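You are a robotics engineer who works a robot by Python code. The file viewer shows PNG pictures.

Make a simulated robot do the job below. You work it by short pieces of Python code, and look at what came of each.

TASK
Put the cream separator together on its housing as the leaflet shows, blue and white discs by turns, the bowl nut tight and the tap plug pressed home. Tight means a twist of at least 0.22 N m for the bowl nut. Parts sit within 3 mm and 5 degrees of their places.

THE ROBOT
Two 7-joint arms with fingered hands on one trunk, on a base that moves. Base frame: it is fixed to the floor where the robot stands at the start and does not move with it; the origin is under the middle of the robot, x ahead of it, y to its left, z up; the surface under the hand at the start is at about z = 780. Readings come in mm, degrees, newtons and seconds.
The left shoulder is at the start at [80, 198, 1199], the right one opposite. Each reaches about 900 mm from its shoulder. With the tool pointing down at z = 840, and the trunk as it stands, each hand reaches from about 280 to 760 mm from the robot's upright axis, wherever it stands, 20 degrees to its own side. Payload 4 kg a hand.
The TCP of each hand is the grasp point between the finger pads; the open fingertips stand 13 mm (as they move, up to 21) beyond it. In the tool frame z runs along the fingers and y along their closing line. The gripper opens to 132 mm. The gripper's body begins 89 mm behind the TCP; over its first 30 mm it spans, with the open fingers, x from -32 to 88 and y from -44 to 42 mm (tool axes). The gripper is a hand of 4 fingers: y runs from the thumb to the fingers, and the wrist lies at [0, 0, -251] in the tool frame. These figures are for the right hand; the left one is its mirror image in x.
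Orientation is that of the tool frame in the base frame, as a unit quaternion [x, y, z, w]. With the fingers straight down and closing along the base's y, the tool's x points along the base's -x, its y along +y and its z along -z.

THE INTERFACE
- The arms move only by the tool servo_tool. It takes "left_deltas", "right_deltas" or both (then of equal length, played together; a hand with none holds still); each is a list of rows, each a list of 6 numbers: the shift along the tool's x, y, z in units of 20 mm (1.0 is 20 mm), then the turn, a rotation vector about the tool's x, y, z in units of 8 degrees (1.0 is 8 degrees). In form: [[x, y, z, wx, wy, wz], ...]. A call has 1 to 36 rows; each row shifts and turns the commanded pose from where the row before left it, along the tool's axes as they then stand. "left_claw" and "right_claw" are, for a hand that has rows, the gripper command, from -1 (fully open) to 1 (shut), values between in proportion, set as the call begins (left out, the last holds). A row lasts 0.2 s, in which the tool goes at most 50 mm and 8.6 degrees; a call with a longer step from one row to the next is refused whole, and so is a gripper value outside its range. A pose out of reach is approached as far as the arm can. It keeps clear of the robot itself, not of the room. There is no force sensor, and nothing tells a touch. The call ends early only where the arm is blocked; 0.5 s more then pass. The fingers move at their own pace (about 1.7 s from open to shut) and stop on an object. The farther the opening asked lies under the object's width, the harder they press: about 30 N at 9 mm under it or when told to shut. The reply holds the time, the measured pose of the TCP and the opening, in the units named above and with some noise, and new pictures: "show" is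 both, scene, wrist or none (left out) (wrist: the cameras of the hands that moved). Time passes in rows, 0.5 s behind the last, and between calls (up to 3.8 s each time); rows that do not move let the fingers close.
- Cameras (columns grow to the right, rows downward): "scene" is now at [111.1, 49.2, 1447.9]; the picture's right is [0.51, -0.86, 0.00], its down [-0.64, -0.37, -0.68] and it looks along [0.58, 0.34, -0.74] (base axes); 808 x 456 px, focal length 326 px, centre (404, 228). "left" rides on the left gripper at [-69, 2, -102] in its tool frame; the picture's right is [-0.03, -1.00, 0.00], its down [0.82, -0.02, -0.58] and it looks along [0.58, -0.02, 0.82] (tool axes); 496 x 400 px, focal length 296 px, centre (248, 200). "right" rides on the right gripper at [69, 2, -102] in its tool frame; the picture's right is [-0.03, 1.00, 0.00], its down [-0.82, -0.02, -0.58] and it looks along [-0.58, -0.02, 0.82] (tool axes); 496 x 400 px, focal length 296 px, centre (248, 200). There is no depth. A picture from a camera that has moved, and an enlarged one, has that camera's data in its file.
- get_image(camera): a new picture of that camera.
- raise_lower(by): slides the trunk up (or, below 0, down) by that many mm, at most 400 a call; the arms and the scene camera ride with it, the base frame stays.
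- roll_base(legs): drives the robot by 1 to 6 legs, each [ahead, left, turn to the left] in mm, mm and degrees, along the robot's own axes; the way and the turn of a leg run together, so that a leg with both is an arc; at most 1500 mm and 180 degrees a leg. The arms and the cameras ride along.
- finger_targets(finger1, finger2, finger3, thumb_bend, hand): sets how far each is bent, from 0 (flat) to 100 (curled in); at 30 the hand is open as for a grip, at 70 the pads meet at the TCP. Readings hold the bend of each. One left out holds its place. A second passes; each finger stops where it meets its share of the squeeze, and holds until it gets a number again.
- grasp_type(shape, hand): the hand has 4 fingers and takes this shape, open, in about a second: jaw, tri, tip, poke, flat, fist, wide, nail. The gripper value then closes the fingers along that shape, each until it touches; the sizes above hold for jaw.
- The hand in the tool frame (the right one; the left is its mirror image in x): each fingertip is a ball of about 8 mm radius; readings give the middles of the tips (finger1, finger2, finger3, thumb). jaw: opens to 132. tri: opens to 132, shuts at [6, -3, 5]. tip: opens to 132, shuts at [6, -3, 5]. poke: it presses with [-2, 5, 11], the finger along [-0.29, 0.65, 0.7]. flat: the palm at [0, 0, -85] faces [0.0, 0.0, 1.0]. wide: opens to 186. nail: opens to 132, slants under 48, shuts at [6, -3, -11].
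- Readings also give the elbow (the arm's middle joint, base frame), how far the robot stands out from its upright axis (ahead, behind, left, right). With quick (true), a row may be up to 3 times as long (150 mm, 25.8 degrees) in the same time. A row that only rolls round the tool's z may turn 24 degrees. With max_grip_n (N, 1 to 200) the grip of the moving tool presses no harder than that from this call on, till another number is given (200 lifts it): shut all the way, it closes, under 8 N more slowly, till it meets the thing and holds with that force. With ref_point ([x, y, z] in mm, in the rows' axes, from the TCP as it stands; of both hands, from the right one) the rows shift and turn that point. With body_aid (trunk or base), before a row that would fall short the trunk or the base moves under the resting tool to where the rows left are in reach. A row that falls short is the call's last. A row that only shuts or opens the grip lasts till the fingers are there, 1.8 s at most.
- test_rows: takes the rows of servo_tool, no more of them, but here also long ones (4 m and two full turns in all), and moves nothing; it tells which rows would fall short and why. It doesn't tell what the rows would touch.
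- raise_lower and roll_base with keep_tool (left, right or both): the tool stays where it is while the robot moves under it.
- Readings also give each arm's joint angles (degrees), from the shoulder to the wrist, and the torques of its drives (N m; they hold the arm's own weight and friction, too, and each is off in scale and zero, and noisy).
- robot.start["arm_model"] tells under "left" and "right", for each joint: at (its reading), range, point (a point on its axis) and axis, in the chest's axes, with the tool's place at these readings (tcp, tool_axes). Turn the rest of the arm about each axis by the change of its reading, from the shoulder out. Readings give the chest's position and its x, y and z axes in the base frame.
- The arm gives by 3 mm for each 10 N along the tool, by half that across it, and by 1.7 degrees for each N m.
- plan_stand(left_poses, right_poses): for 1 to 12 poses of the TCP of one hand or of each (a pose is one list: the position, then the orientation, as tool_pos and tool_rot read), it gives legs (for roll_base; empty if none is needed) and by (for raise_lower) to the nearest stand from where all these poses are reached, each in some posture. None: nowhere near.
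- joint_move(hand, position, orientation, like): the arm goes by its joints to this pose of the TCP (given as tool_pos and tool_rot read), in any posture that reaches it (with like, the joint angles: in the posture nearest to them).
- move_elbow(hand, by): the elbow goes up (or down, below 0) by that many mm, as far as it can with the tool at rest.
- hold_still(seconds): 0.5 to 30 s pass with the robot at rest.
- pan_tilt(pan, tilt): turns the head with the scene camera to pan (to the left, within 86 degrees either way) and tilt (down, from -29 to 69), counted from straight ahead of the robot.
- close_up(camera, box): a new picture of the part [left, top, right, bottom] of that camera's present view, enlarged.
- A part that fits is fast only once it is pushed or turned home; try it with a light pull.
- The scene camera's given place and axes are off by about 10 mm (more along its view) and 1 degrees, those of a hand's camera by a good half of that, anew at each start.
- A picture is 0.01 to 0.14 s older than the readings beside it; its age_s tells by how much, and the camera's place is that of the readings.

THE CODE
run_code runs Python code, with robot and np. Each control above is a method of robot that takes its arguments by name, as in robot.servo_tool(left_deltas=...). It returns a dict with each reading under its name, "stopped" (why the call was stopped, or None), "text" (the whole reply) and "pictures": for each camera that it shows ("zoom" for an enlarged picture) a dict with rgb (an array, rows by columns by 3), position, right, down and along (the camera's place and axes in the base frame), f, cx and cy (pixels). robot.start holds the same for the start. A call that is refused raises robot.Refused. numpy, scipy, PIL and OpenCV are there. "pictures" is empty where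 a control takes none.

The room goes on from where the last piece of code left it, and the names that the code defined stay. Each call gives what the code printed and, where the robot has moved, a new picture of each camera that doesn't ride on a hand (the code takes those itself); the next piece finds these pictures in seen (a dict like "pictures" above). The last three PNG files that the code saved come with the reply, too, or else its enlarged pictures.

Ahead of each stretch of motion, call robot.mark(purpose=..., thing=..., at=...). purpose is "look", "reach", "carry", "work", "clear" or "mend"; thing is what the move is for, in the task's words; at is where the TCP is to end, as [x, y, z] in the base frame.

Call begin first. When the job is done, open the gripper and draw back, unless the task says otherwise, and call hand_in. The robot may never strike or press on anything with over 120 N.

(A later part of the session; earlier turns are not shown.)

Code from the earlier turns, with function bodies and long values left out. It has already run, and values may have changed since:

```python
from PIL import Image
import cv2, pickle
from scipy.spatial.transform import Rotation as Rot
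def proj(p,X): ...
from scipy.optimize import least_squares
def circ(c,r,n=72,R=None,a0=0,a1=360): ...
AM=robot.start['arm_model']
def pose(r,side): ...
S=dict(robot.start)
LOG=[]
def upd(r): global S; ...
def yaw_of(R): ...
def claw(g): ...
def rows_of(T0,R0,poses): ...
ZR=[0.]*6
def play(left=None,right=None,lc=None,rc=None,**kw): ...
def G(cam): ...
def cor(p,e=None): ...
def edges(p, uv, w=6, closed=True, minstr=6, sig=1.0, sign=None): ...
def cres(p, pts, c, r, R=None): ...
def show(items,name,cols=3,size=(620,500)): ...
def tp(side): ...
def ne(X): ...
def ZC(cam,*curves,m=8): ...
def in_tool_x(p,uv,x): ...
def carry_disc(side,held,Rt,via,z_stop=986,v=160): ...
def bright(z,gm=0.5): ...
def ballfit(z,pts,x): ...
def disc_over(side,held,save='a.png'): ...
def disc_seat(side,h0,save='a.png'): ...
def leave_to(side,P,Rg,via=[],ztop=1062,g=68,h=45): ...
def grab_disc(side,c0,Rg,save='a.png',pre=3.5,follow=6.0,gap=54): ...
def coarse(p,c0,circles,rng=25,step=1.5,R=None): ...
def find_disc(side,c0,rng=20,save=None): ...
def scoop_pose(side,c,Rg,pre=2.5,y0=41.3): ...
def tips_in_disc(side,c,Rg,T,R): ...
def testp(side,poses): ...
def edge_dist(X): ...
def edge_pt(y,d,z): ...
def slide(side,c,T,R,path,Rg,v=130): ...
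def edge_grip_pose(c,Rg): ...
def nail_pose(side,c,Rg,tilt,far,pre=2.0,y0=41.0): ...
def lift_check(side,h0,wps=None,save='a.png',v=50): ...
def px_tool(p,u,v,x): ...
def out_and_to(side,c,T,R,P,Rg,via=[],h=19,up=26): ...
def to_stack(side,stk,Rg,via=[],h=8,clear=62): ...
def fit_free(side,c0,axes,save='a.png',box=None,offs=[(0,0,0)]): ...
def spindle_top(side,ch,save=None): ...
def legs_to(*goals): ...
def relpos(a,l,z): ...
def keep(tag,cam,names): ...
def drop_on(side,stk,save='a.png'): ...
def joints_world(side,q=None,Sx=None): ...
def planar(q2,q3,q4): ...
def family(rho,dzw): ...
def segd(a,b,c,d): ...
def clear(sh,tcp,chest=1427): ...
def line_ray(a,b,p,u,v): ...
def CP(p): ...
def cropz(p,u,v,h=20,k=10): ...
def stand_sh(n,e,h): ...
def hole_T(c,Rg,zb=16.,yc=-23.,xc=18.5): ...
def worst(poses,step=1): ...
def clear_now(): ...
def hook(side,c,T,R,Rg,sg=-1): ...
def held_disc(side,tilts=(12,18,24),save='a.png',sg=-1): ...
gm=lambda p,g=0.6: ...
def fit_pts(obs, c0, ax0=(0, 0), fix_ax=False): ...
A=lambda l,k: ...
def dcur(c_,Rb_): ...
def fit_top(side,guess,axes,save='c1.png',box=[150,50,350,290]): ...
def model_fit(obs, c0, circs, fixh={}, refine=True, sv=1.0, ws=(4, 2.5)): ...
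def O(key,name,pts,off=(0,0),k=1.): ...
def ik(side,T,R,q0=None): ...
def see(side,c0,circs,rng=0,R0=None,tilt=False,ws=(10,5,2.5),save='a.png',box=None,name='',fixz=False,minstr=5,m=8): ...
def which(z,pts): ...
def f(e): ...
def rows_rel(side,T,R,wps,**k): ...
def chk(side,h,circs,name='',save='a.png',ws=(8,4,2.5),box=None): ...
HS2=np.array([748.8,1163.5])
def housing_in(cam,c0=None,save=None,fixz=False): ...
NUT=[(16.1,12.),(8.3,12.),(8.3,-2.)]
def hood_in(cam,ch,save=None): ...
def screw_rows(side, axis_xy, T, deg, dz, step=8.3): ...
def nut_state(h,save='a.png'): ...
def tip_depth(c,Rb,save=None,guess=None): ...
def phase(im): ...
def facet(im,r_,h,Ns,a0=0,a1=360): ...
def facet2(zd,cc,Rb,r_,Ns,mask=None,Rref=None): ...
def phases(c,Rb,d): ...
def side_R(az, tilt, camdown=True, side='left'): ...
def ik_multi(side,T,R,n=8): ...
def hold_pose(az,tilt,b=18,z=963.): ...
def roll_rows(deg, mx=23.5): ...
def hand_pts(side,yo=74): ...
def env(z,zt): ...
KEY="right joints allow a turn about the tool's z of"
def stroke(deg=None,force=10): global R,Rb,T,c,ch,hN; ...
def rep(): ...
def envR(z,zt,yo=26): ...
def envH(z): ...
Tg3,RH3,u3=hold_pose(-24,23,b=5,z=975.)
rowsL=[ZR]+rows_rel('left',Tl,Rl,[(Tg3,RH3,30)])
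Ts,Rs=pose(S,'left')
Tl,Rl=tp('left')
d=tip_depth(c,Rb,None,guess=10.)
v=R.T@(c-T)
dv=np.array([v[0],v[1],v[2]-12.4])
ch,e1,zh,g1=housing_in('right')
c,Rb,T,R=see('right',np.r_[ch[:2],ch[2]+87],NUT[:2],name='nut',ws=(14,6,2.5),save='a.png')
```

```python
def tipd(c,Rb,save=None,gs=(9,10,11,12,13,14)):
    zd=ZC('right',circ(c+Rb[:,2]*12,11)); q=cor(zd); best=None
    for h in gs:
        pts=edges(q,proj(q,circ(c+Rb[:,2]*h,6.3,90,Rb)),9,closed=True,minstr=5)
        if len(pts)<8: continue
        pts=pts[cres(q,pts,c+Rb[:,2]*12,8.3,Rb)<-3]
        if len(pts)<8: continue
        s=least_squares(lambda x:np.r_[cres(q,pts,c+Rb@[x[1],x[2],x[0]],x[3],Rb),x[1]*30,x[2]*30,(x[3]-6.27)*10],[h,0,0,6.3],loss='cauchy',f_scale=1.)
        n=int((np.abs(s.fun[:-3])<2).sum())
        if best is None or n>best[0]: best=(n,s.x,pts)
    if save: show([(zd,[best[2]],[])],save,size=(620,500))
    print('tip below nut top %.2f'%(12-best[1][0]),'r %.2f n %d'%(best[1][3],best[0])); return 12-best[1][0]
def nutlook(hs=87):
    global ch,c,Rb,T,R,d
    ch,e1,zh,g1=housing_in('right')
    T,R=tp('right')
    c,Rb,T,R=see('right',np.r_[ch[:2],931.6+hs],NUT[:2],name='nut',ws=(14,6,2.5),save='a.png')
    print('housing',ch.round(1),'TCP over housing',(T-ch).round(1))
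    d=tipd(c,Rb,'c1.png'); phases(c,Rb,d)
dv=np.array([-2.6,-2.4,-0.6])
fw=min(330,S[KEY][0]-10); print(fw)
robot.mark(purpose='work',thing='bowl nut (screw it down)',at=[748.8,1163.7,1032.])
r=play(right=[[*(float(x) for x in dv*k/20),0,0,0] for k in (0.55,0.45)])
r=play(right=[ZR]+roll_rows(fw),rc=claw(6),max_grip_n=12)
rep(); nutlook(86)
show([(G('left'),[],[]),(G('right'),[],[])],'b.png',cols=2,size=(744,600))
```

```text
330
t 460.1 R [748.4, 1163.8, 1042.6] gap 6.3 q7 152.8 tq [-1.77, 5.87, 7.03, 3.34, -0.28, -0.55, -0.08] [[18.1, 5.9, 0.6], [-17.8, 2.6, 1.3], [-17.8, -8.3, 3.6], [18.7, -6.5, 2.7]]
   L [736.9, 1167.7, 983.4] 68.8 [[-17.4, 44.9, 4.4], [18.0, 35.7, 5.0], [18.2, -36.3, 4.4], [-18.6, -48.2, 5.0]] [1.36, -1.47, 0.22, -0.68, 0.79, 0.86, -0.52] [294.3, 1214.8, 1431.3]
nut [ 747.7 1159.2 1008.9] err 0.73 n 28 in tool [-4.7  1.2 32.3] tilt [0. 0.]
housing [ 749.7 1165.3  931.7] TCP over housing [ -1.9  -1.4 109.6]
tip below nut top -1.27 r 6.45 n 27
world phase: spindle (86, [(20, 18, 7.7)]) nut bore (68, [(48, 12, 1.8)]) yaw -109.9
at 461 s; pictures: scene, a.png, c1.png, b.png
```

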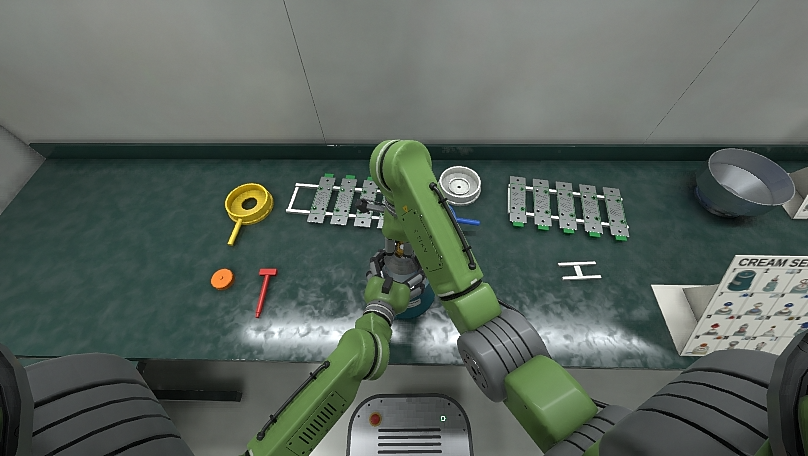

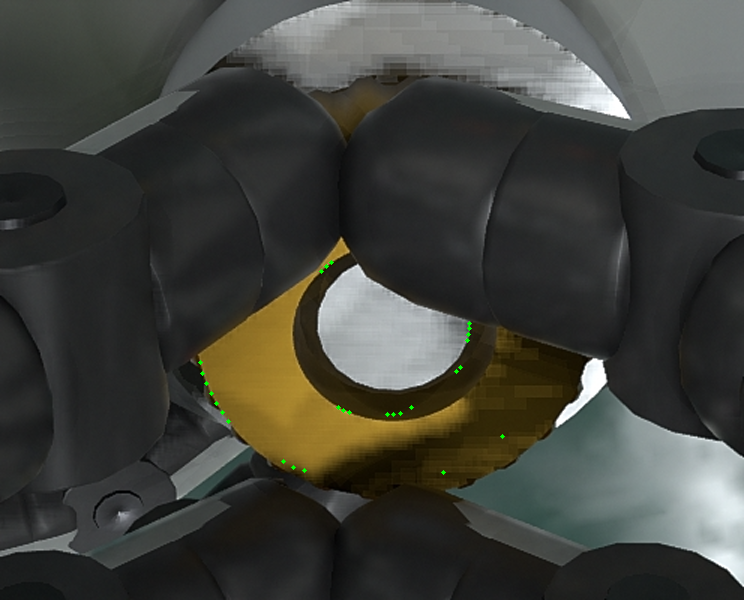

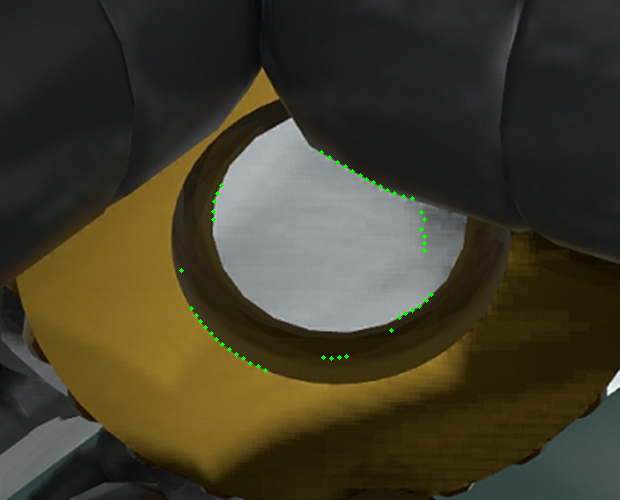

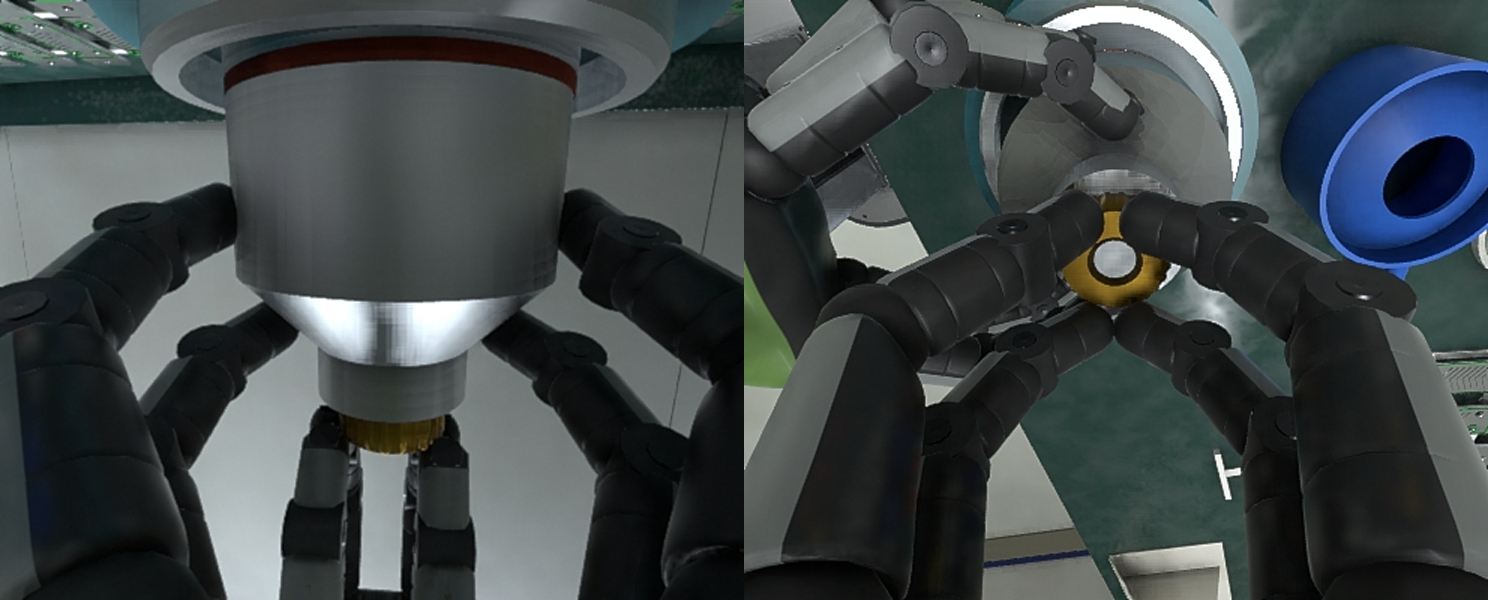

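```python
T,R=tp('right'); c0=np.r_[ch[:2],931.7+87.3]
zd=ZC('right',circ(c0+[0,0,12],19),m=4); q=cor(zd)
Image.fromarray(cv2.resize(zd['rgb'],None,fx=2,fy=2,interpolation=cv2.INTER_CUBIC)).save('a.png')
show([(zd,[],[circ(c0+[0,0,12],16.1),circ(c0+[0,0,12],8.3),circ(c0+[0,0,10.2],6.27)])],'b.png',size=(992,800))
zl_=ZC('left',circ(ch+[0,0,80],28),circ(ch+[0,0,105],28)); Image.fromarray(cv2.resize(gm(zl_)['rgb'],None,fx=2,fy=2,interpolation=cv2.INTER_CUBIC)).save('c.png')
```

```text
at 463 s; pictures: a.png, b.png, c.png
```

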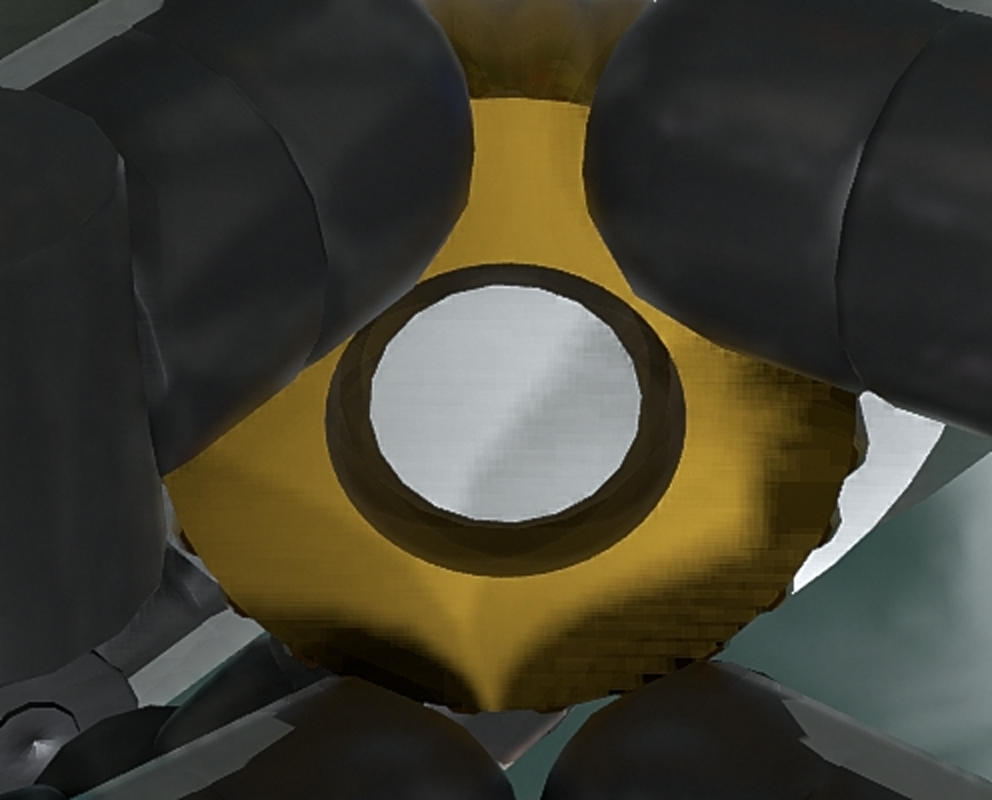

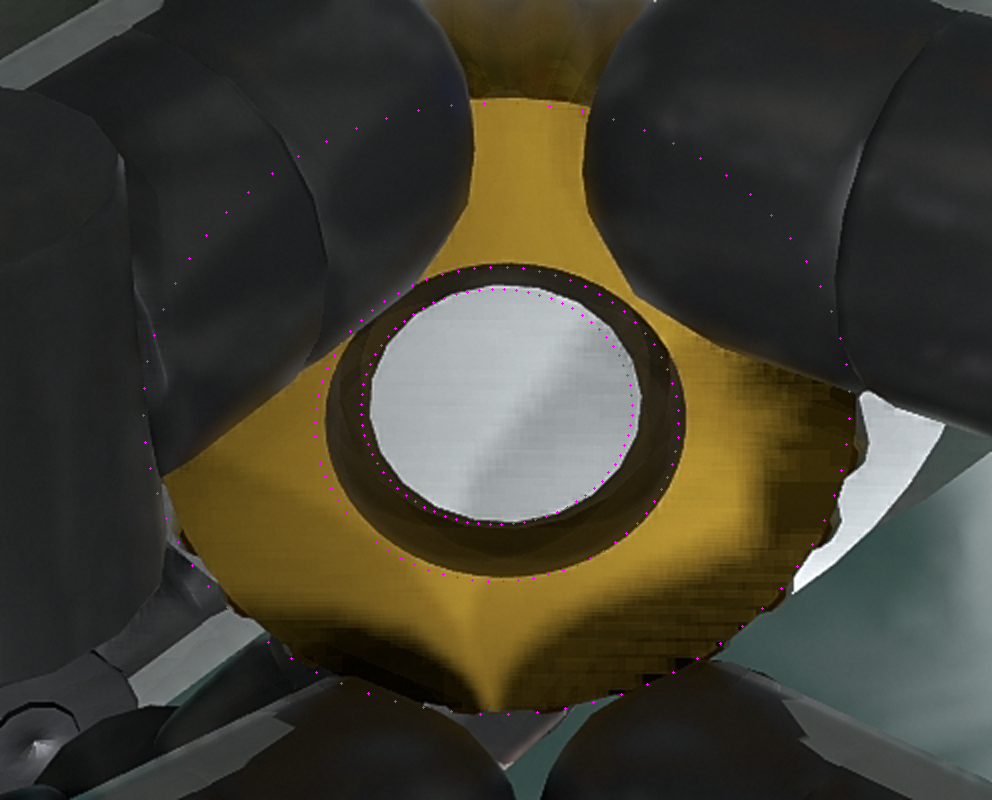

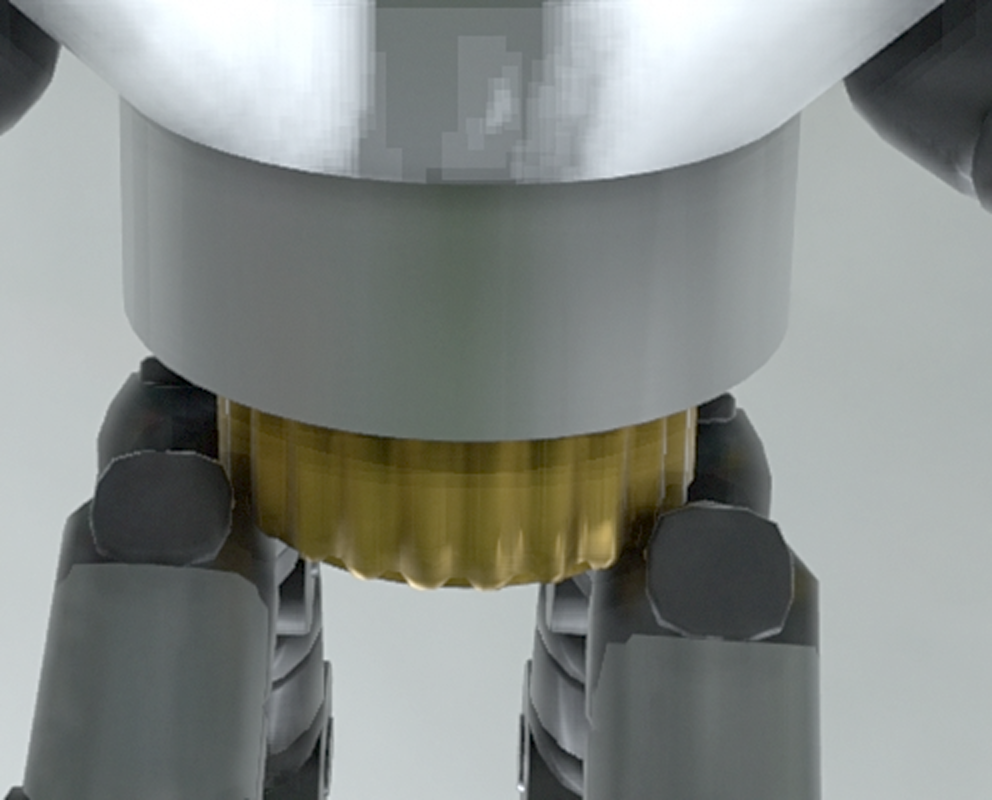

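```python
c,Rb,T,R=see('right',np.r_[ch[:2],931.7+87.3],[(8.3,12),(16.1,12)],name='nut',ws=(7,4,2.5),save='a.png',fixz=True)
for i in range(3):
    d=tipd(c,Rb,'c1.png',gs=(10,10.5,11)); phases(c,Rb,d)
r_=robot.get_image(camera='right'); print(r_['text'][:600], r_['taken'])
```

```text
nut [ 750.2 1165.3 1019. ] err 0.36 n 120 in tool [ 1.3 -1.  23. ] tilt [0. 0.]
tip below nut top 1.71 r 6.25 n 90
world phase: spindle (500, [(20, 31, 0.4)]) nut bore (477, [(48, 6, -1.0)]) yaw -110.1
tip below nut top 1.71 r 6.25 n 90
world phase: spindle (500, [(20, 31, 0.4)]) nut bore (478, [(48, 6, -0.9)]) yaw -110.1
tip below nut top 1.71 r 6.25 n 90
world phase: spindle (500, [(20, 31, 0.4)]) nut bore (477, [(48, 6, -0.9)]) yaw -110.1
taken
at 463 s; pictures: a.png, c1.png
```

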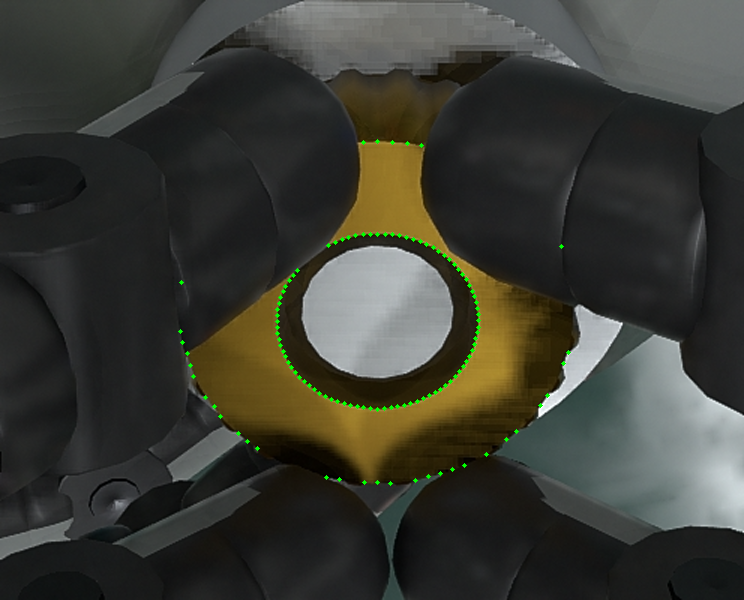

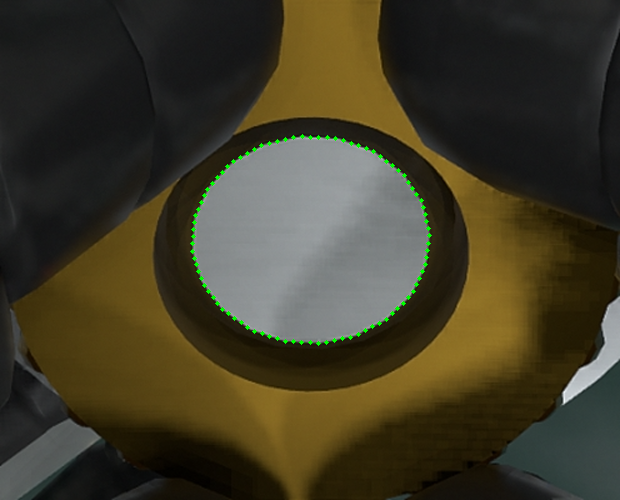

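```python
robot.mark(purpose='reach',thing='bowl nut (new grip to tighten it)',at=[748.8,1163.7,1032.])
r=play(right=[ZR,ZR]+roll_rows(-100),rc=claw(35))
rep(); nutlook(87.3)
show([(G('left'),[],[]),(G('right'),[],[])],'b.png',cols=2,size=(744,600))
```

```text
t 465.4 R [748.1, 1163.8, 1033.5] gap 35.6 q7 66.0 tq [-2.33, 13.77, 18.04, 8.43, 0.0, 0.15, -0.18] [[17.9, 24.9, 4.7], [-19.3, 25.3, 4.8], [-18.1, -24.8, 5.2], [18.3, -24.2, 5.5]]
   L [736.5, 1169.5, 984.4] 66.7 [[-17.4, 44.9, 4.4], [18.0, 32.8, 5.0], [17.4, -33.9, 5.3], [-19.0, -46.1, 5.0]] [2.94, -2.24, -0.51, -1.94, 0.8, 1.28, -0.51] [296.3, 1214.4, 1433.6]
nut [ 748.6 1162.7 1019.1] err 0.18 n 172 in tool [-1.9  0.7 14.2] tilt [0. 0.]
housing [ 747.5 1162.8  932. ] TCP over housing [ -1.   -0.4 101.4]
tip below nut top 1.77 r 6.27 n 90
world phase: spindle (500, [(20, 30, -0.3)]) nut bore (500, [(48, 7, -2.5)]) yaw -9.8
at 465 s; pictures: scene, a.png, c1.png, b.png
```

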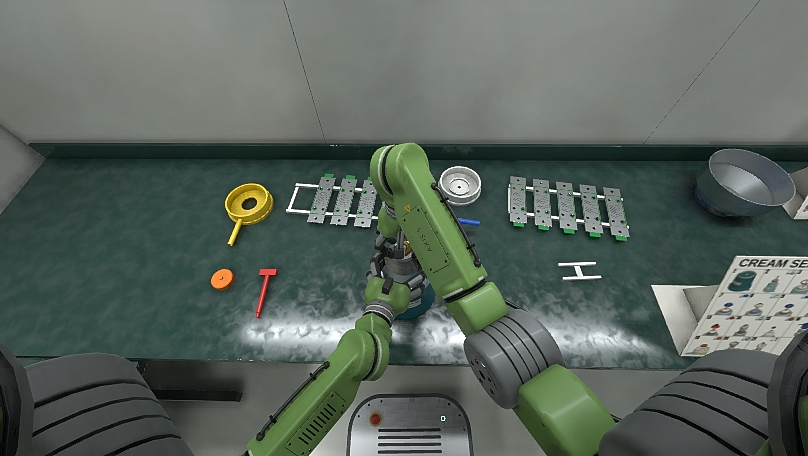

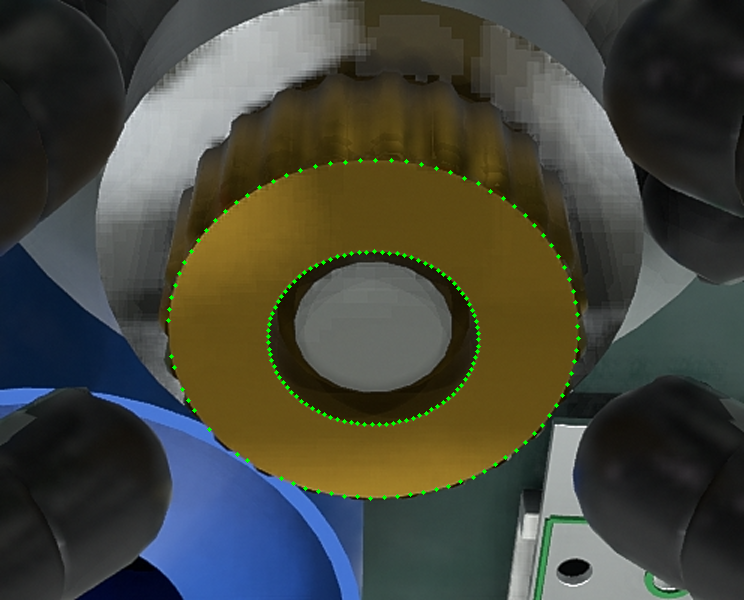

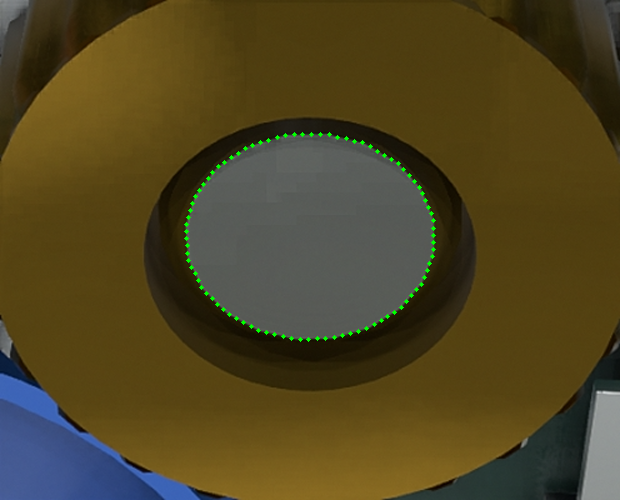

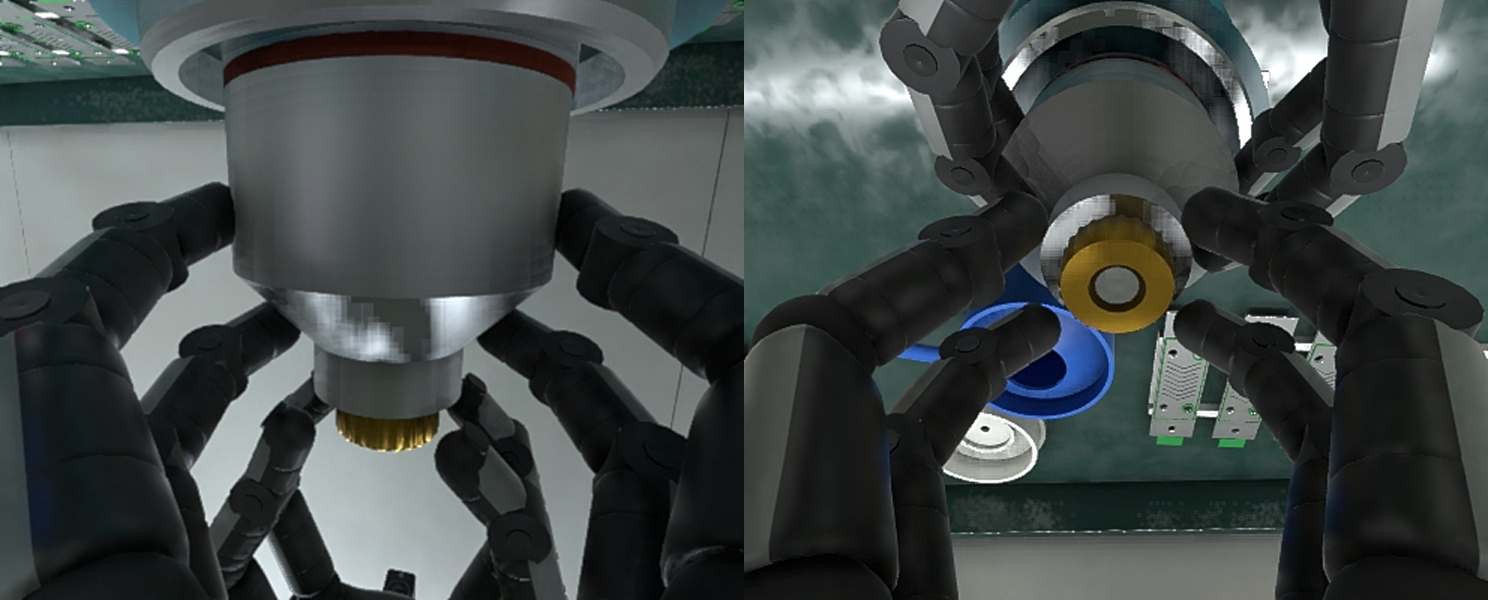

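```python
v=R.T@(c-T); dv=np.array([v[0]*0.9,v[1]*0.9,v[2]-12.0]); print(dv)
r=play(right=[[*(float(x) for x in dv*k/20),0,0,0] for k in (0.55,0.45)])
robot.mark(purpose='work',thing='bowl nut (tighten)',at=[748.8,1163.7,1031.])
r=upd(robot.servo_tool(right_deltas=[ZR,[0,0,0,0,0,23.5/8],[0,0,0,0,0,23.5/8]],right_claw=1,max_grip_n=20,show='wrist'))
rep(); print(yaw_of(pose(S,'right')[1]))
nutlook(87.3)
show([(G('left'),[],[]),(G('right'),[],[])],'b.png',cols=2,size=(744,600))
```

```text
[-1.7  0.6  2.2]
t 468.9 R [756.8, 1165.7, 1040.0] gap 12.6 q7 107.1 tq [-3.74, -4.17, 0.49, -2.86, -0.08, 1.24, -0.02] [[18.6, 6.3, -0.5], [-18.2, 3.3, -0.1], [-18.0, -5.4, 1.2], [18.3, -2.2, -0.3]]
   L [736.3, 1169.8, 983.1] 69.4 [[-18.1, 46.2, 3.5], [17.9, 36.9, 4.8], [18.2, -35.8, 5.0], [-18.8, -47.1, 5.1]] [3.67, 0.85, 1.22, -0.33, 0.4, 1.26, -0.13] [297.0, 1215.8, 1432.2]
-56.55945113691445
nut [ 749.4 1164.2 1021.3] err 0.35 n 63 in tool [ 3.3 -7.9 19. ] tilt [0. 0.]
housing [ 749.7 1164.   932.6] TCP over housing [  7.8   1.6 107.9]
tip below nut top 1.73 r 6.36 n 30
world phase: spindle (156, [(20, 29, -2.4)]) nut bore (188, [(48, 6, -0.6)]) yaw -56.7
at 469 s; pictures: scene, a.png, c1.png, b.png
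```

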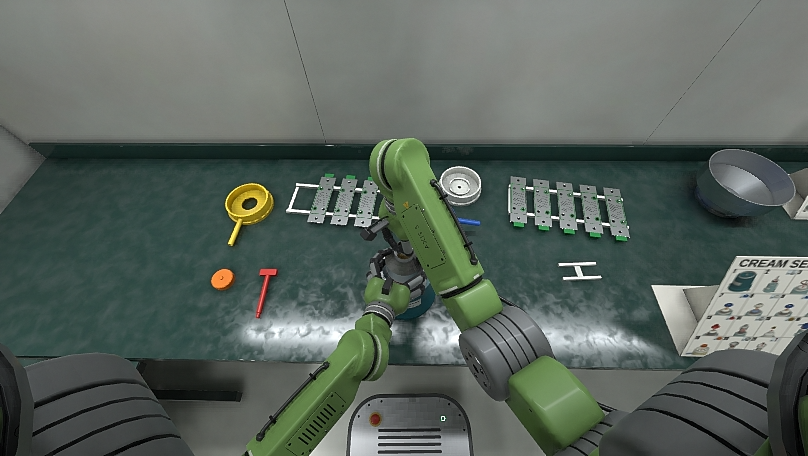

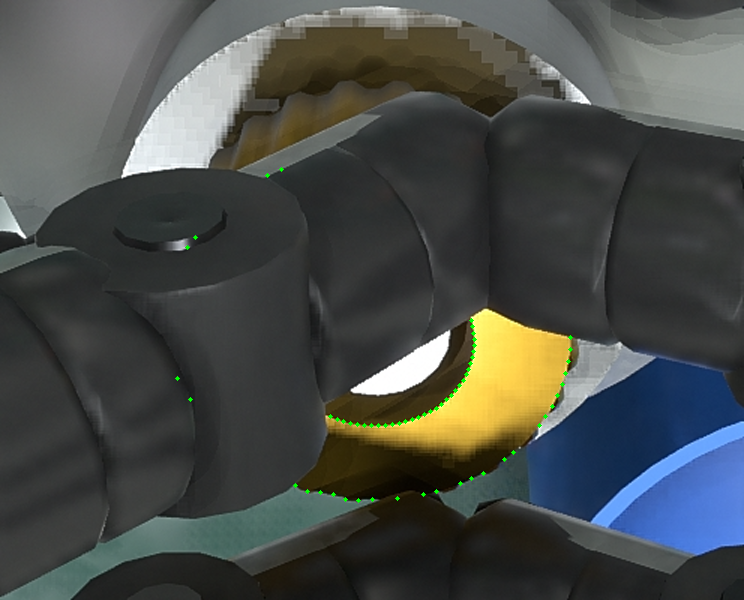

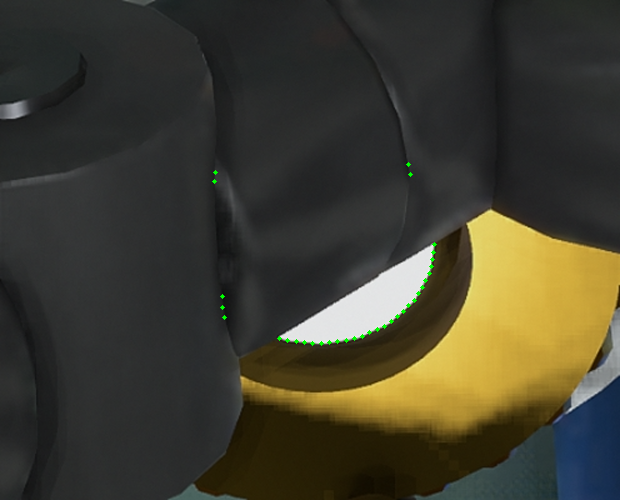

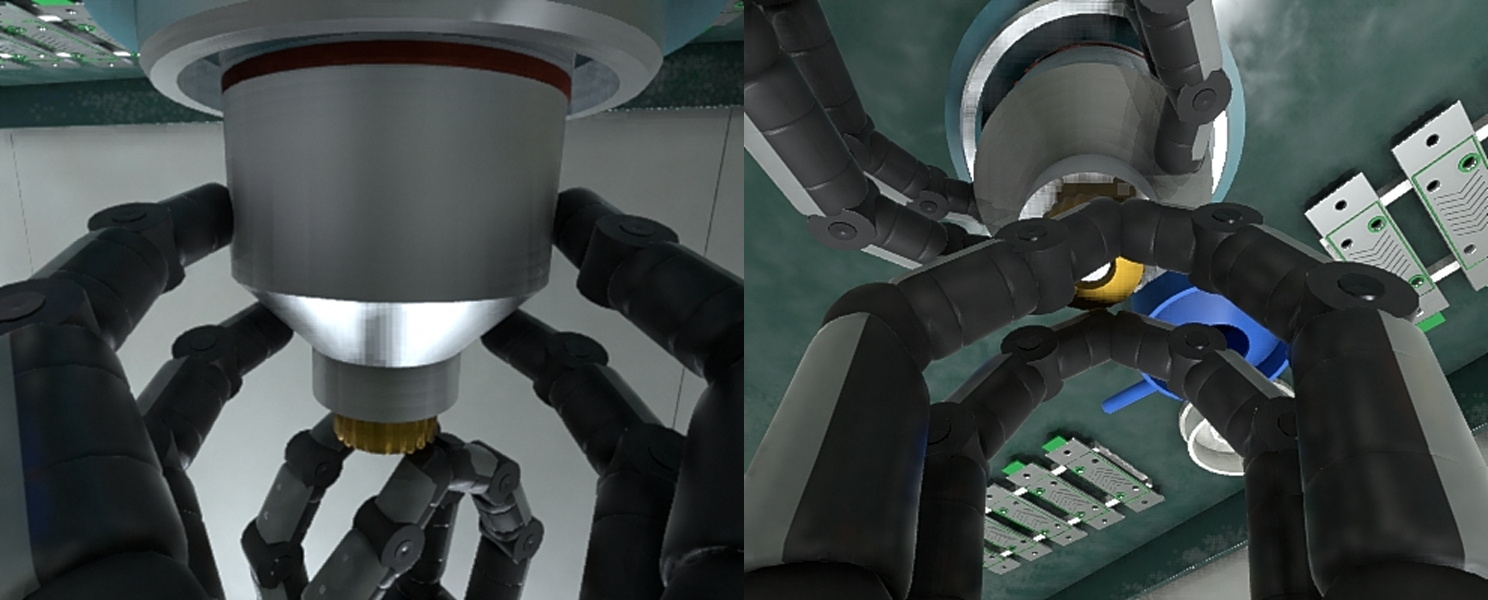

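```python
def wrench(side,Sa,Sb):
    # external wrench on the tool (base frame, about the TCP) from the change of the drive torques
    m=AM[side]; q=np.array(Sb[side+'_joint angles']); P=np.array(m['point'],float); A=np.array(m['axis'],float); d=q-np.array(m['at'])
    Rr=np.eye(3); t=np.zeros(3); ps=[];as_=[]
    for i in range(7):
        p=Rr@P[i]+t; a=Rr@A[i]; a=a/np.linalg.norm(a); ps.append(p); as_.append(a); Q=Rot.from_rotvec(a*np.radians(d[i])).as_matrix(); Rr=Q@Rr; t=Q@(t-p)+p
    tcp=Rr@np.array(m['tcp'])+t; C=np.array(Sb['chest axes']).T
    J=np.array([np.r_[C@np.cross(a,(tcp-p)/1000),C@a] for p,a in zip(ps,as_)])
    dt=np.array(Sb[side+'_joint torques'])-np.array(Sa[side+'_joint torques']); w=1/np.array([.7,.7,.6,.5,.12,.12,.07])
    A_=np.vstack([J*w[:,None],np.diag([0,0,0,1,1,1.])*1.0]); return -np.linalg.lstsq(A_,np.r_[dt*w,np.zeros(6)],rcond=None)[0]
LT={L_['t']:L_ for L_ in LOG}
print('right now',wrench('right',LT[465.4],S).round(2))
for t_ in (438.2,442.7,447.9,452.5,454.4,460.1,465.4,468.9): print(t_,'left',wrench('left',LT[436.3],LT[t_]).round(2),'| right',wrench('right',LT[436.3],LT[t_]).round(2))
for t_ in (383.3,384.8,388.3,393.2,397.9,403.6,409.2,413.7,418.4): print(t_,'left',wrench('left',LT[380.0],LT[t_]).round(2),'| right',wrench('right',LT[380.0],LT[t_]).round(2))
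c,Rb,T,R=see('right',np.r_[ch[:2],931.7+87.3],[(8.3,12),(16.1,12)],name='nut',ws=(7,4,2.5),save='a.png',fixz=True); phases(c,Rb,1.75)
```

```text
right now [ 9.3  0.3 33.7  0.7  0.3  0.2]
438.2 left [-1.4 -5.7  0.6  0.1  0.2  0.4] | right [-1.4 -3.4  1.8  0.9 -0.7 -0.1]
442.7 left [-2.   2.3  0.9 -0.3  0.1 -0.6] | right [-4.3 -3.5 10.5  1.1 -1.2  0. ]
447.9 left [ 0.2 -0.4  0.5 -0.1  0.2 -0.2] | right [-6.4 -4.7  2.2  1.1 -1.8 -0. ]
452.5 left [ 2.9 -2.6 17.3  0.6 -0.   0.6] | right [-5.4 -4.6  1.9  1.2 -1.6 -0. ]
454.4 left [ 4.4 -5.  17.9  0.9 -0.1  0.7] | right [-2.4 -3.   1.5  0.7 -0.7 -0.1]
460.1 left [-6.5  1.6 14.2  0.1 -0.1  0.6] | right [-9.8 -5.5 27.1  0.7 -0.4  0. ]
465.4 left [-10.5  -0.8  17.    0.4  -0.1   1.1] | right [-4.8 -4.7  0.9  1.1 -1.3 -0.1]
468.9 left [-14.7   0.9  15.8   0.6   0.2   0.3] | right [ 4.7 -4.3 34.5  1.8 -0.9  0.1]
383.3 left [-2.2 -1.2 -0.2  0.1 -0.3  0.5] | right [-1.6 -1.5 -0.3  0.4 -0.3 -0. ]
384.8 left [-2.8  1.1  0.2 -0.2 -0.1 -0.2] | right [-1.7 -2.4 -0.3  0.4  0.1  0.1]
388.3 left [-5.9  2.   5.6  0.2 -0.   0.4] | right [-8.  -6.9 -5.6  1.2 -1.8  0.1]
393.2 left [-0.7 -1.8  2.4  0.2 -0.3  0.5] | right [ 1.1 -1.5 -0.6  0.3  0.1  0.1]
397.9 left [-5.8  2.3  5.7 -0.  -0.2  0.6] | right [-9.3 -5.2 -1.7  0.5 -1.1  0.2]
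403.6 left [-6.9  1.4  5.2  0.1 -0.1  0.4] | right [-2.3 -1.6 -0.6  0.2 -0.4  0.1]
409.2 left [-7.5  0.7  5.7  0.2 -0.1  0.3] | right [-5.7 -2.6 -7.3  0.6 -1.2  0.1]
413.7 left [-8.3  3.   5.1  0.  -0.   0.1] | right [-1.5 -1.7  0.1  0.2 -0.1  0.1]
418.4 left [-54.1  26.    9.2  -1.7  -2.3  -0.8] | right [-8.8 -5.6 11.5  0.8 -1.3  0.1]
nut [ 750.3 1162.9 1019. ] err 0.28 n 60 in tool [ 1.8 -7.9 21.3] tilt [0. 0.]
world phase: spindle (162, [(20, 32, -3.0)]) nut bore (193, [(48, 8, -1.3)]) yaw -56.7
at 469 s; pictures: a.png
```

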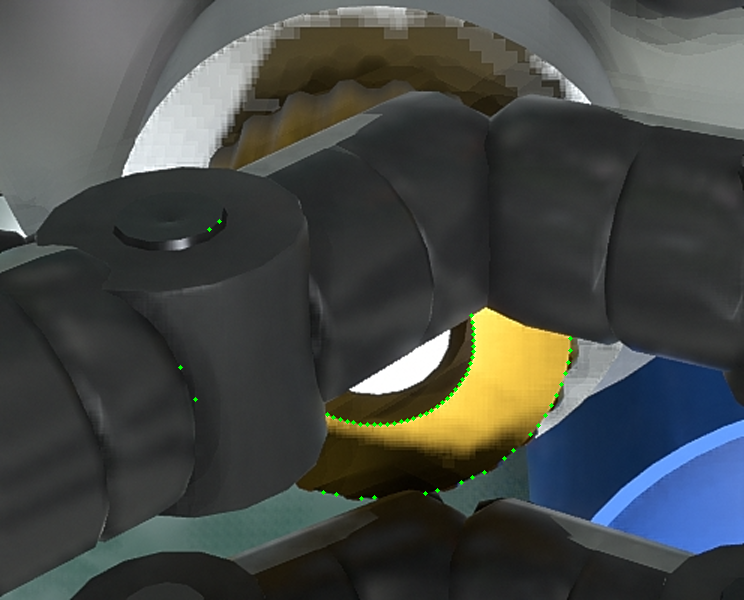

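```python
robot.mark(purpose='work',thing='bowl nut (tighten)',at=[749.,1164.,1038.])
r=upd(robot.servo_tool(right_deltas=[[0,0,0,0,0,1.0]]))
rep(); print(yaw_of(pose(S,'right')[1]),wrench('right',LT[465.4],S).round(2))
c,Rb,T,R=see('right',c,[(8.3,12),(16.1,12)],name='nut',ws=(7,4,2.5),save='a.png',fixz=True); phases(c,Rb,1.75)
```

```text
t 469.7 R [755.1, 1162.9, 1036.6] gap 9.1 q7 113.6 tq [-5.18, 3.94, 7.68, 2.18, 0.63, 1.49, 0.06] [[18.1, 12.5, 6.1], [-18.2, 8.4, 5.9], [-17.0, -5.0, 6.0], [20.2, -18.6, 4.6]]
   L [735.0, 1169.2, 982.8] 67.5 [[-18.0, 43.5, 3.2], [17.6, 35.6, 4.7], [17.9, -36.0, 3.7], [-19.6, -45.9, 5.6]] [3.48, 3.06, 2.09, -0.52, 0.39, 1.04, -0.1] [296.9, 1215.4, 1432.3]
-64.51817423778995 [ 6.6 -4.5 19.   0.9  0.1  0.3]
nut [ 750.3 1162.3 1019. ] err 0.53 n 25 in tool [ 1.6 -4.6 15.3] tilt [0. 0.]
world phase: spindle (35, [(20, 64, 5.4)]) nut bore (64, [(48, 33, -0.3)]) yaw -64.4
at 470 s; pictures: scene, a.png
```

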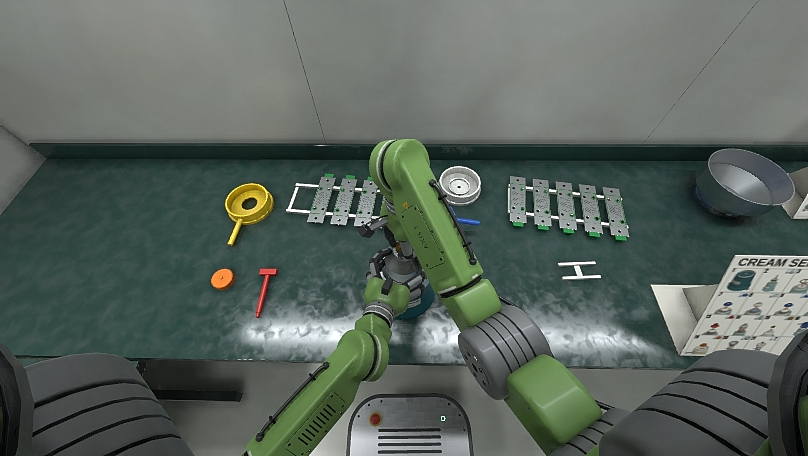

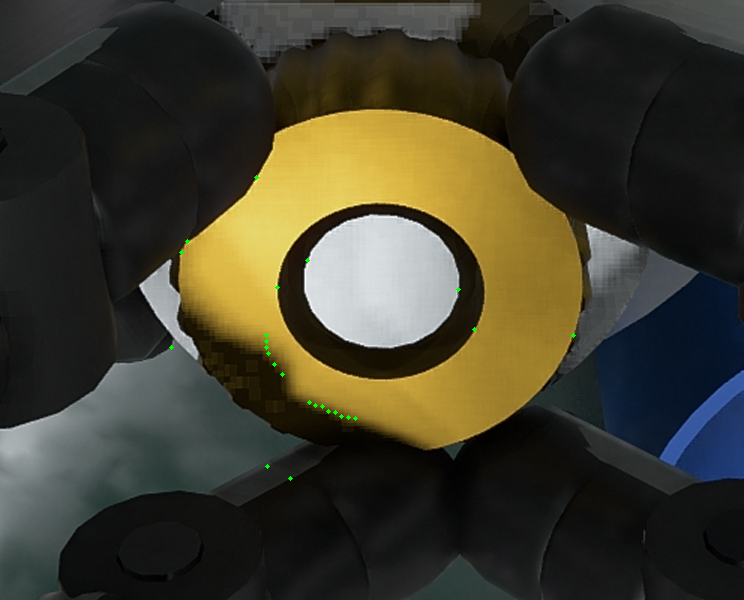

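```python
T,R=tp('right')
c,Rb,T,R=see('right',np.r_[749.5,1164,931.7+87.3],[(8.3,12),(16.1,12)],rng=5,name='nut',ws=(14,7,4,2.5),save='a.png'); d=tipd(c,Rb,'c1.png',gs=(10,10.5,11)); phases(c,Rb,d)
show([(G('left'),[],[]),(G('right'),[],[])],'b.png',cols=2,size=(744,600))
print([ (L_['t'],L_['right_joint torques'][6]) for L_ in LOG[-60:]])
```

```text
nut [ 750.2 1164.5 1016.3] err 0.30 n 151 in tool [ 3.7 -3.7 18. ] tilt [0. 0.]
tip below nut top 1.72 r 6.28 n 90
world phase: spindle (500, [(20, 31, -5.3)]) nut bore (500, [(48, 6, -3.7)]) yaw -64.4
[(295.4, -0.07), (296.9, -0.1), (297.9, -0.11), (300.3, -0.26), (303.9, -0.03), (306.2, -0.2), (308.0, -0.06), (309.2, -0.17), (309.7, -0.2), (311.1, -0.1), (313.2, -0.14), (314.5, -0.2), (315.4, -0.13), (317.1, -0.04), (318.2, -0.09), (318.8, -0.05), (323.4, -0.1), (324.7, -0.05), (326.2, -0.09), (327.6, -0.21), (332.2, -0.18), (333.9, -0.13), (335.4, -0.09), (340.5, -0.1), (345.4, -0.07), (348.0, -0.18), (350.1, -0.22), (351.7, -0.18), (354.4, -0.01), (358.9, -0.02), (360.6, -0.21), (361.7, -0.11), (366.2, -0.18), (370.6, -0.08), (371.8, -0.07), (377.7, -0.09), (380.0, -0.23), (383.3, -0.26), (384.8, -0.09), (388.3, -0.14), (393.2, -0.15), (397.9, -0.08), (403.6, -0.19), (409.2, -0.16), (413.7, -0.09), (418.4, -0.21), (432.0, -0.2), (436.3, -0.04), (438.2, -0.11), (442.7, -0.08), (447.9, -0.07), (450.4, -0.1), (452.5, -0.09), (454.4, -0.1), (455.5, -0.19), (460.1, -0.08), (465.4, -0.18), (467.2, -0.19), (468.9, -0.02), (469.7, 0.06)]
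at 470 s; pictures: a.png, c1.png, b.png
```

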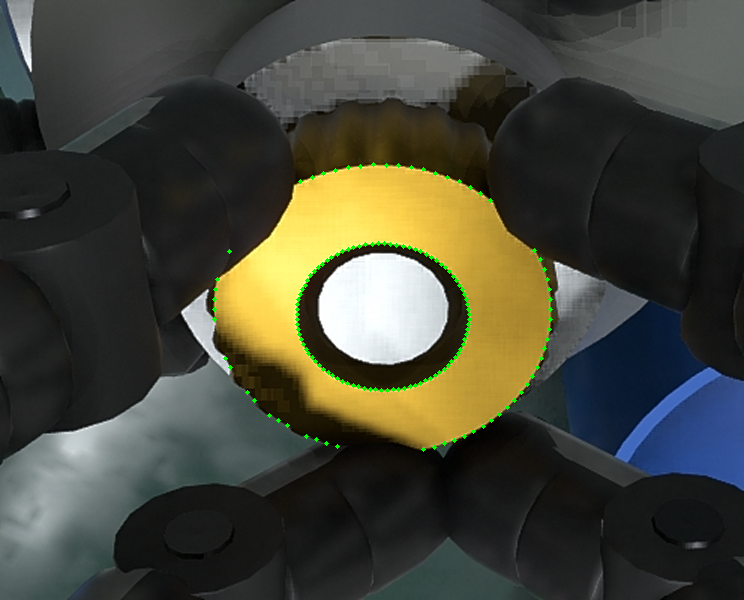

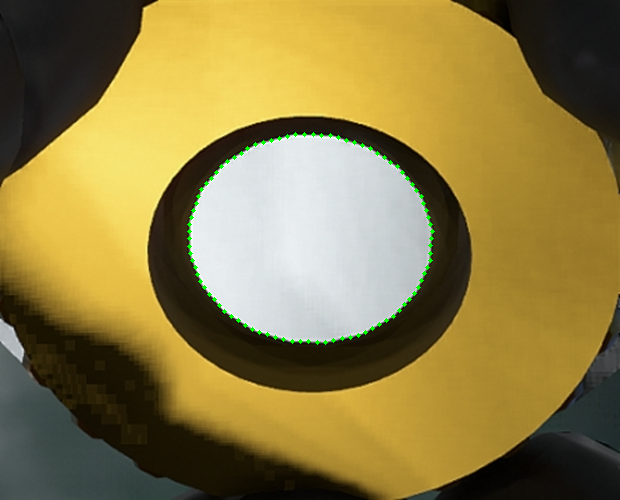

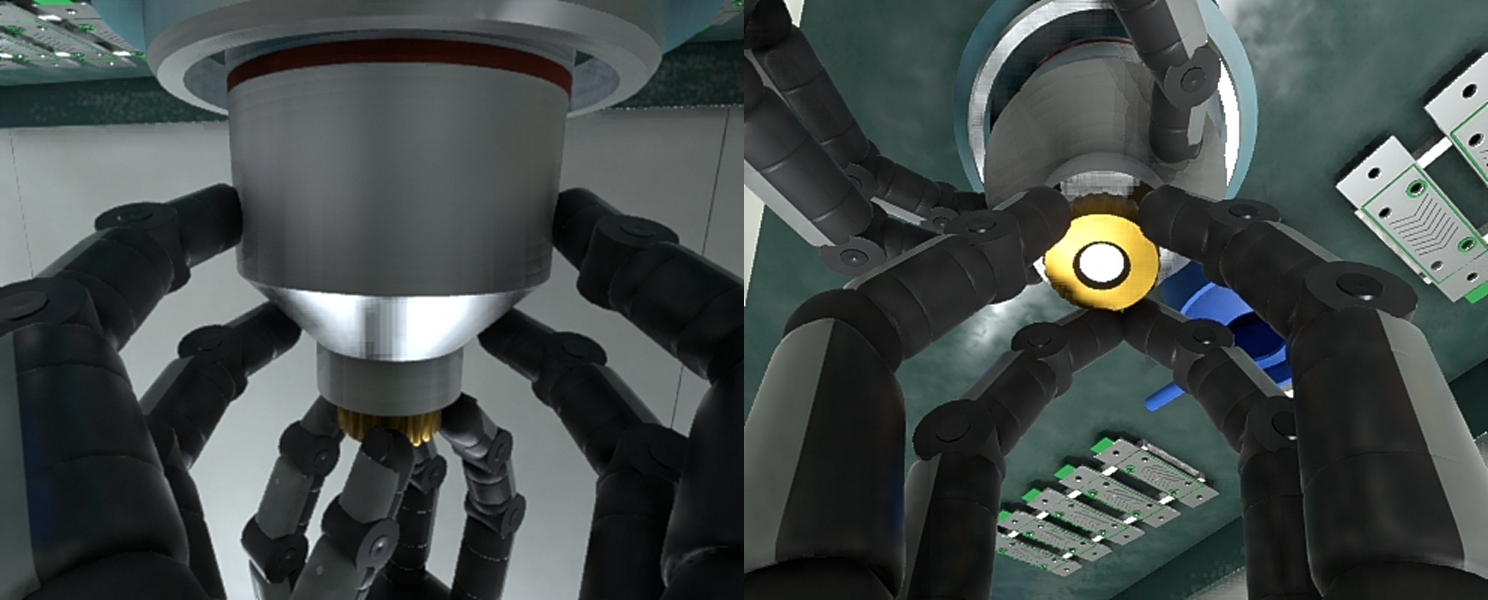

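```python
def twist(deg,**kw):
    global c,Rb,T,R,d
    n=int(np.ceil(abs(deg)/12))
    r=upd(robot.servo_tool(right_deltas=[[0,0,0,0,0,deg/8/n]]*n,**kw))
    rep(); print('yaw',round(yaw_of(pose(S,'right')[1]),1),'wrench',wrench('right',LT[465.4],S).round(2),'dq7 torque',round(S['right_joint torques'][6]+0.13,2))
    c,Rb,T,R=see('right',np.r_[749.8,1164,931.7+87.3],[(8.3,12),(16.1,12)],rng=5,name='nut',ws=(14,7,4,2.5),save='a.png'); d=tipd(c,Rb,None,gs=(10,10.5,11)); phases(c,Rb,d)
twist(12)
```

```text
t 470.4 R [755.9, 1165.6, 1040.8] gap 9.0 q7 125.5 tq [-2.19, -2.37, 1.92, -0.46, -0.13, 0.93, -0.13] [[17.4, -1.1, -1.4], [-18.0, 9.9, 6.0], [-18.2, 3.2, 0.7], [20.3, -8.8, 1.3]]
   L [734.2, 1170.5, 983.5] 66.8 [[-18.0, 43.5, 3.2], [18.5, 34.5, 3.6], [18.3, -33.7, 3.3], [-18.6, -44.6, 4.7]] [3.71, 2.23, 1.69, 0.1, 0.3, 0.96, -0.4] [295.7, 1216.2, 1434.1]
yaw -76.0 wrench [ 9.6  4.1 30.  -0.2  0.8  0.1] dq7 torque 0.0
nut [ 747.  1164.4 1018. ] err 0.26 n 66 in tool [-0.6 -8.3 20.8] tilt [0. 0.]
tip below nut top 1.19 r 6.17 n 15
world phase: spindle (87, [(20, 28, 8.4)]) nut bore (39, [(48, 5, 3.3)]) yaw -76.9
at 471 s; pictures: scene, a.png
```

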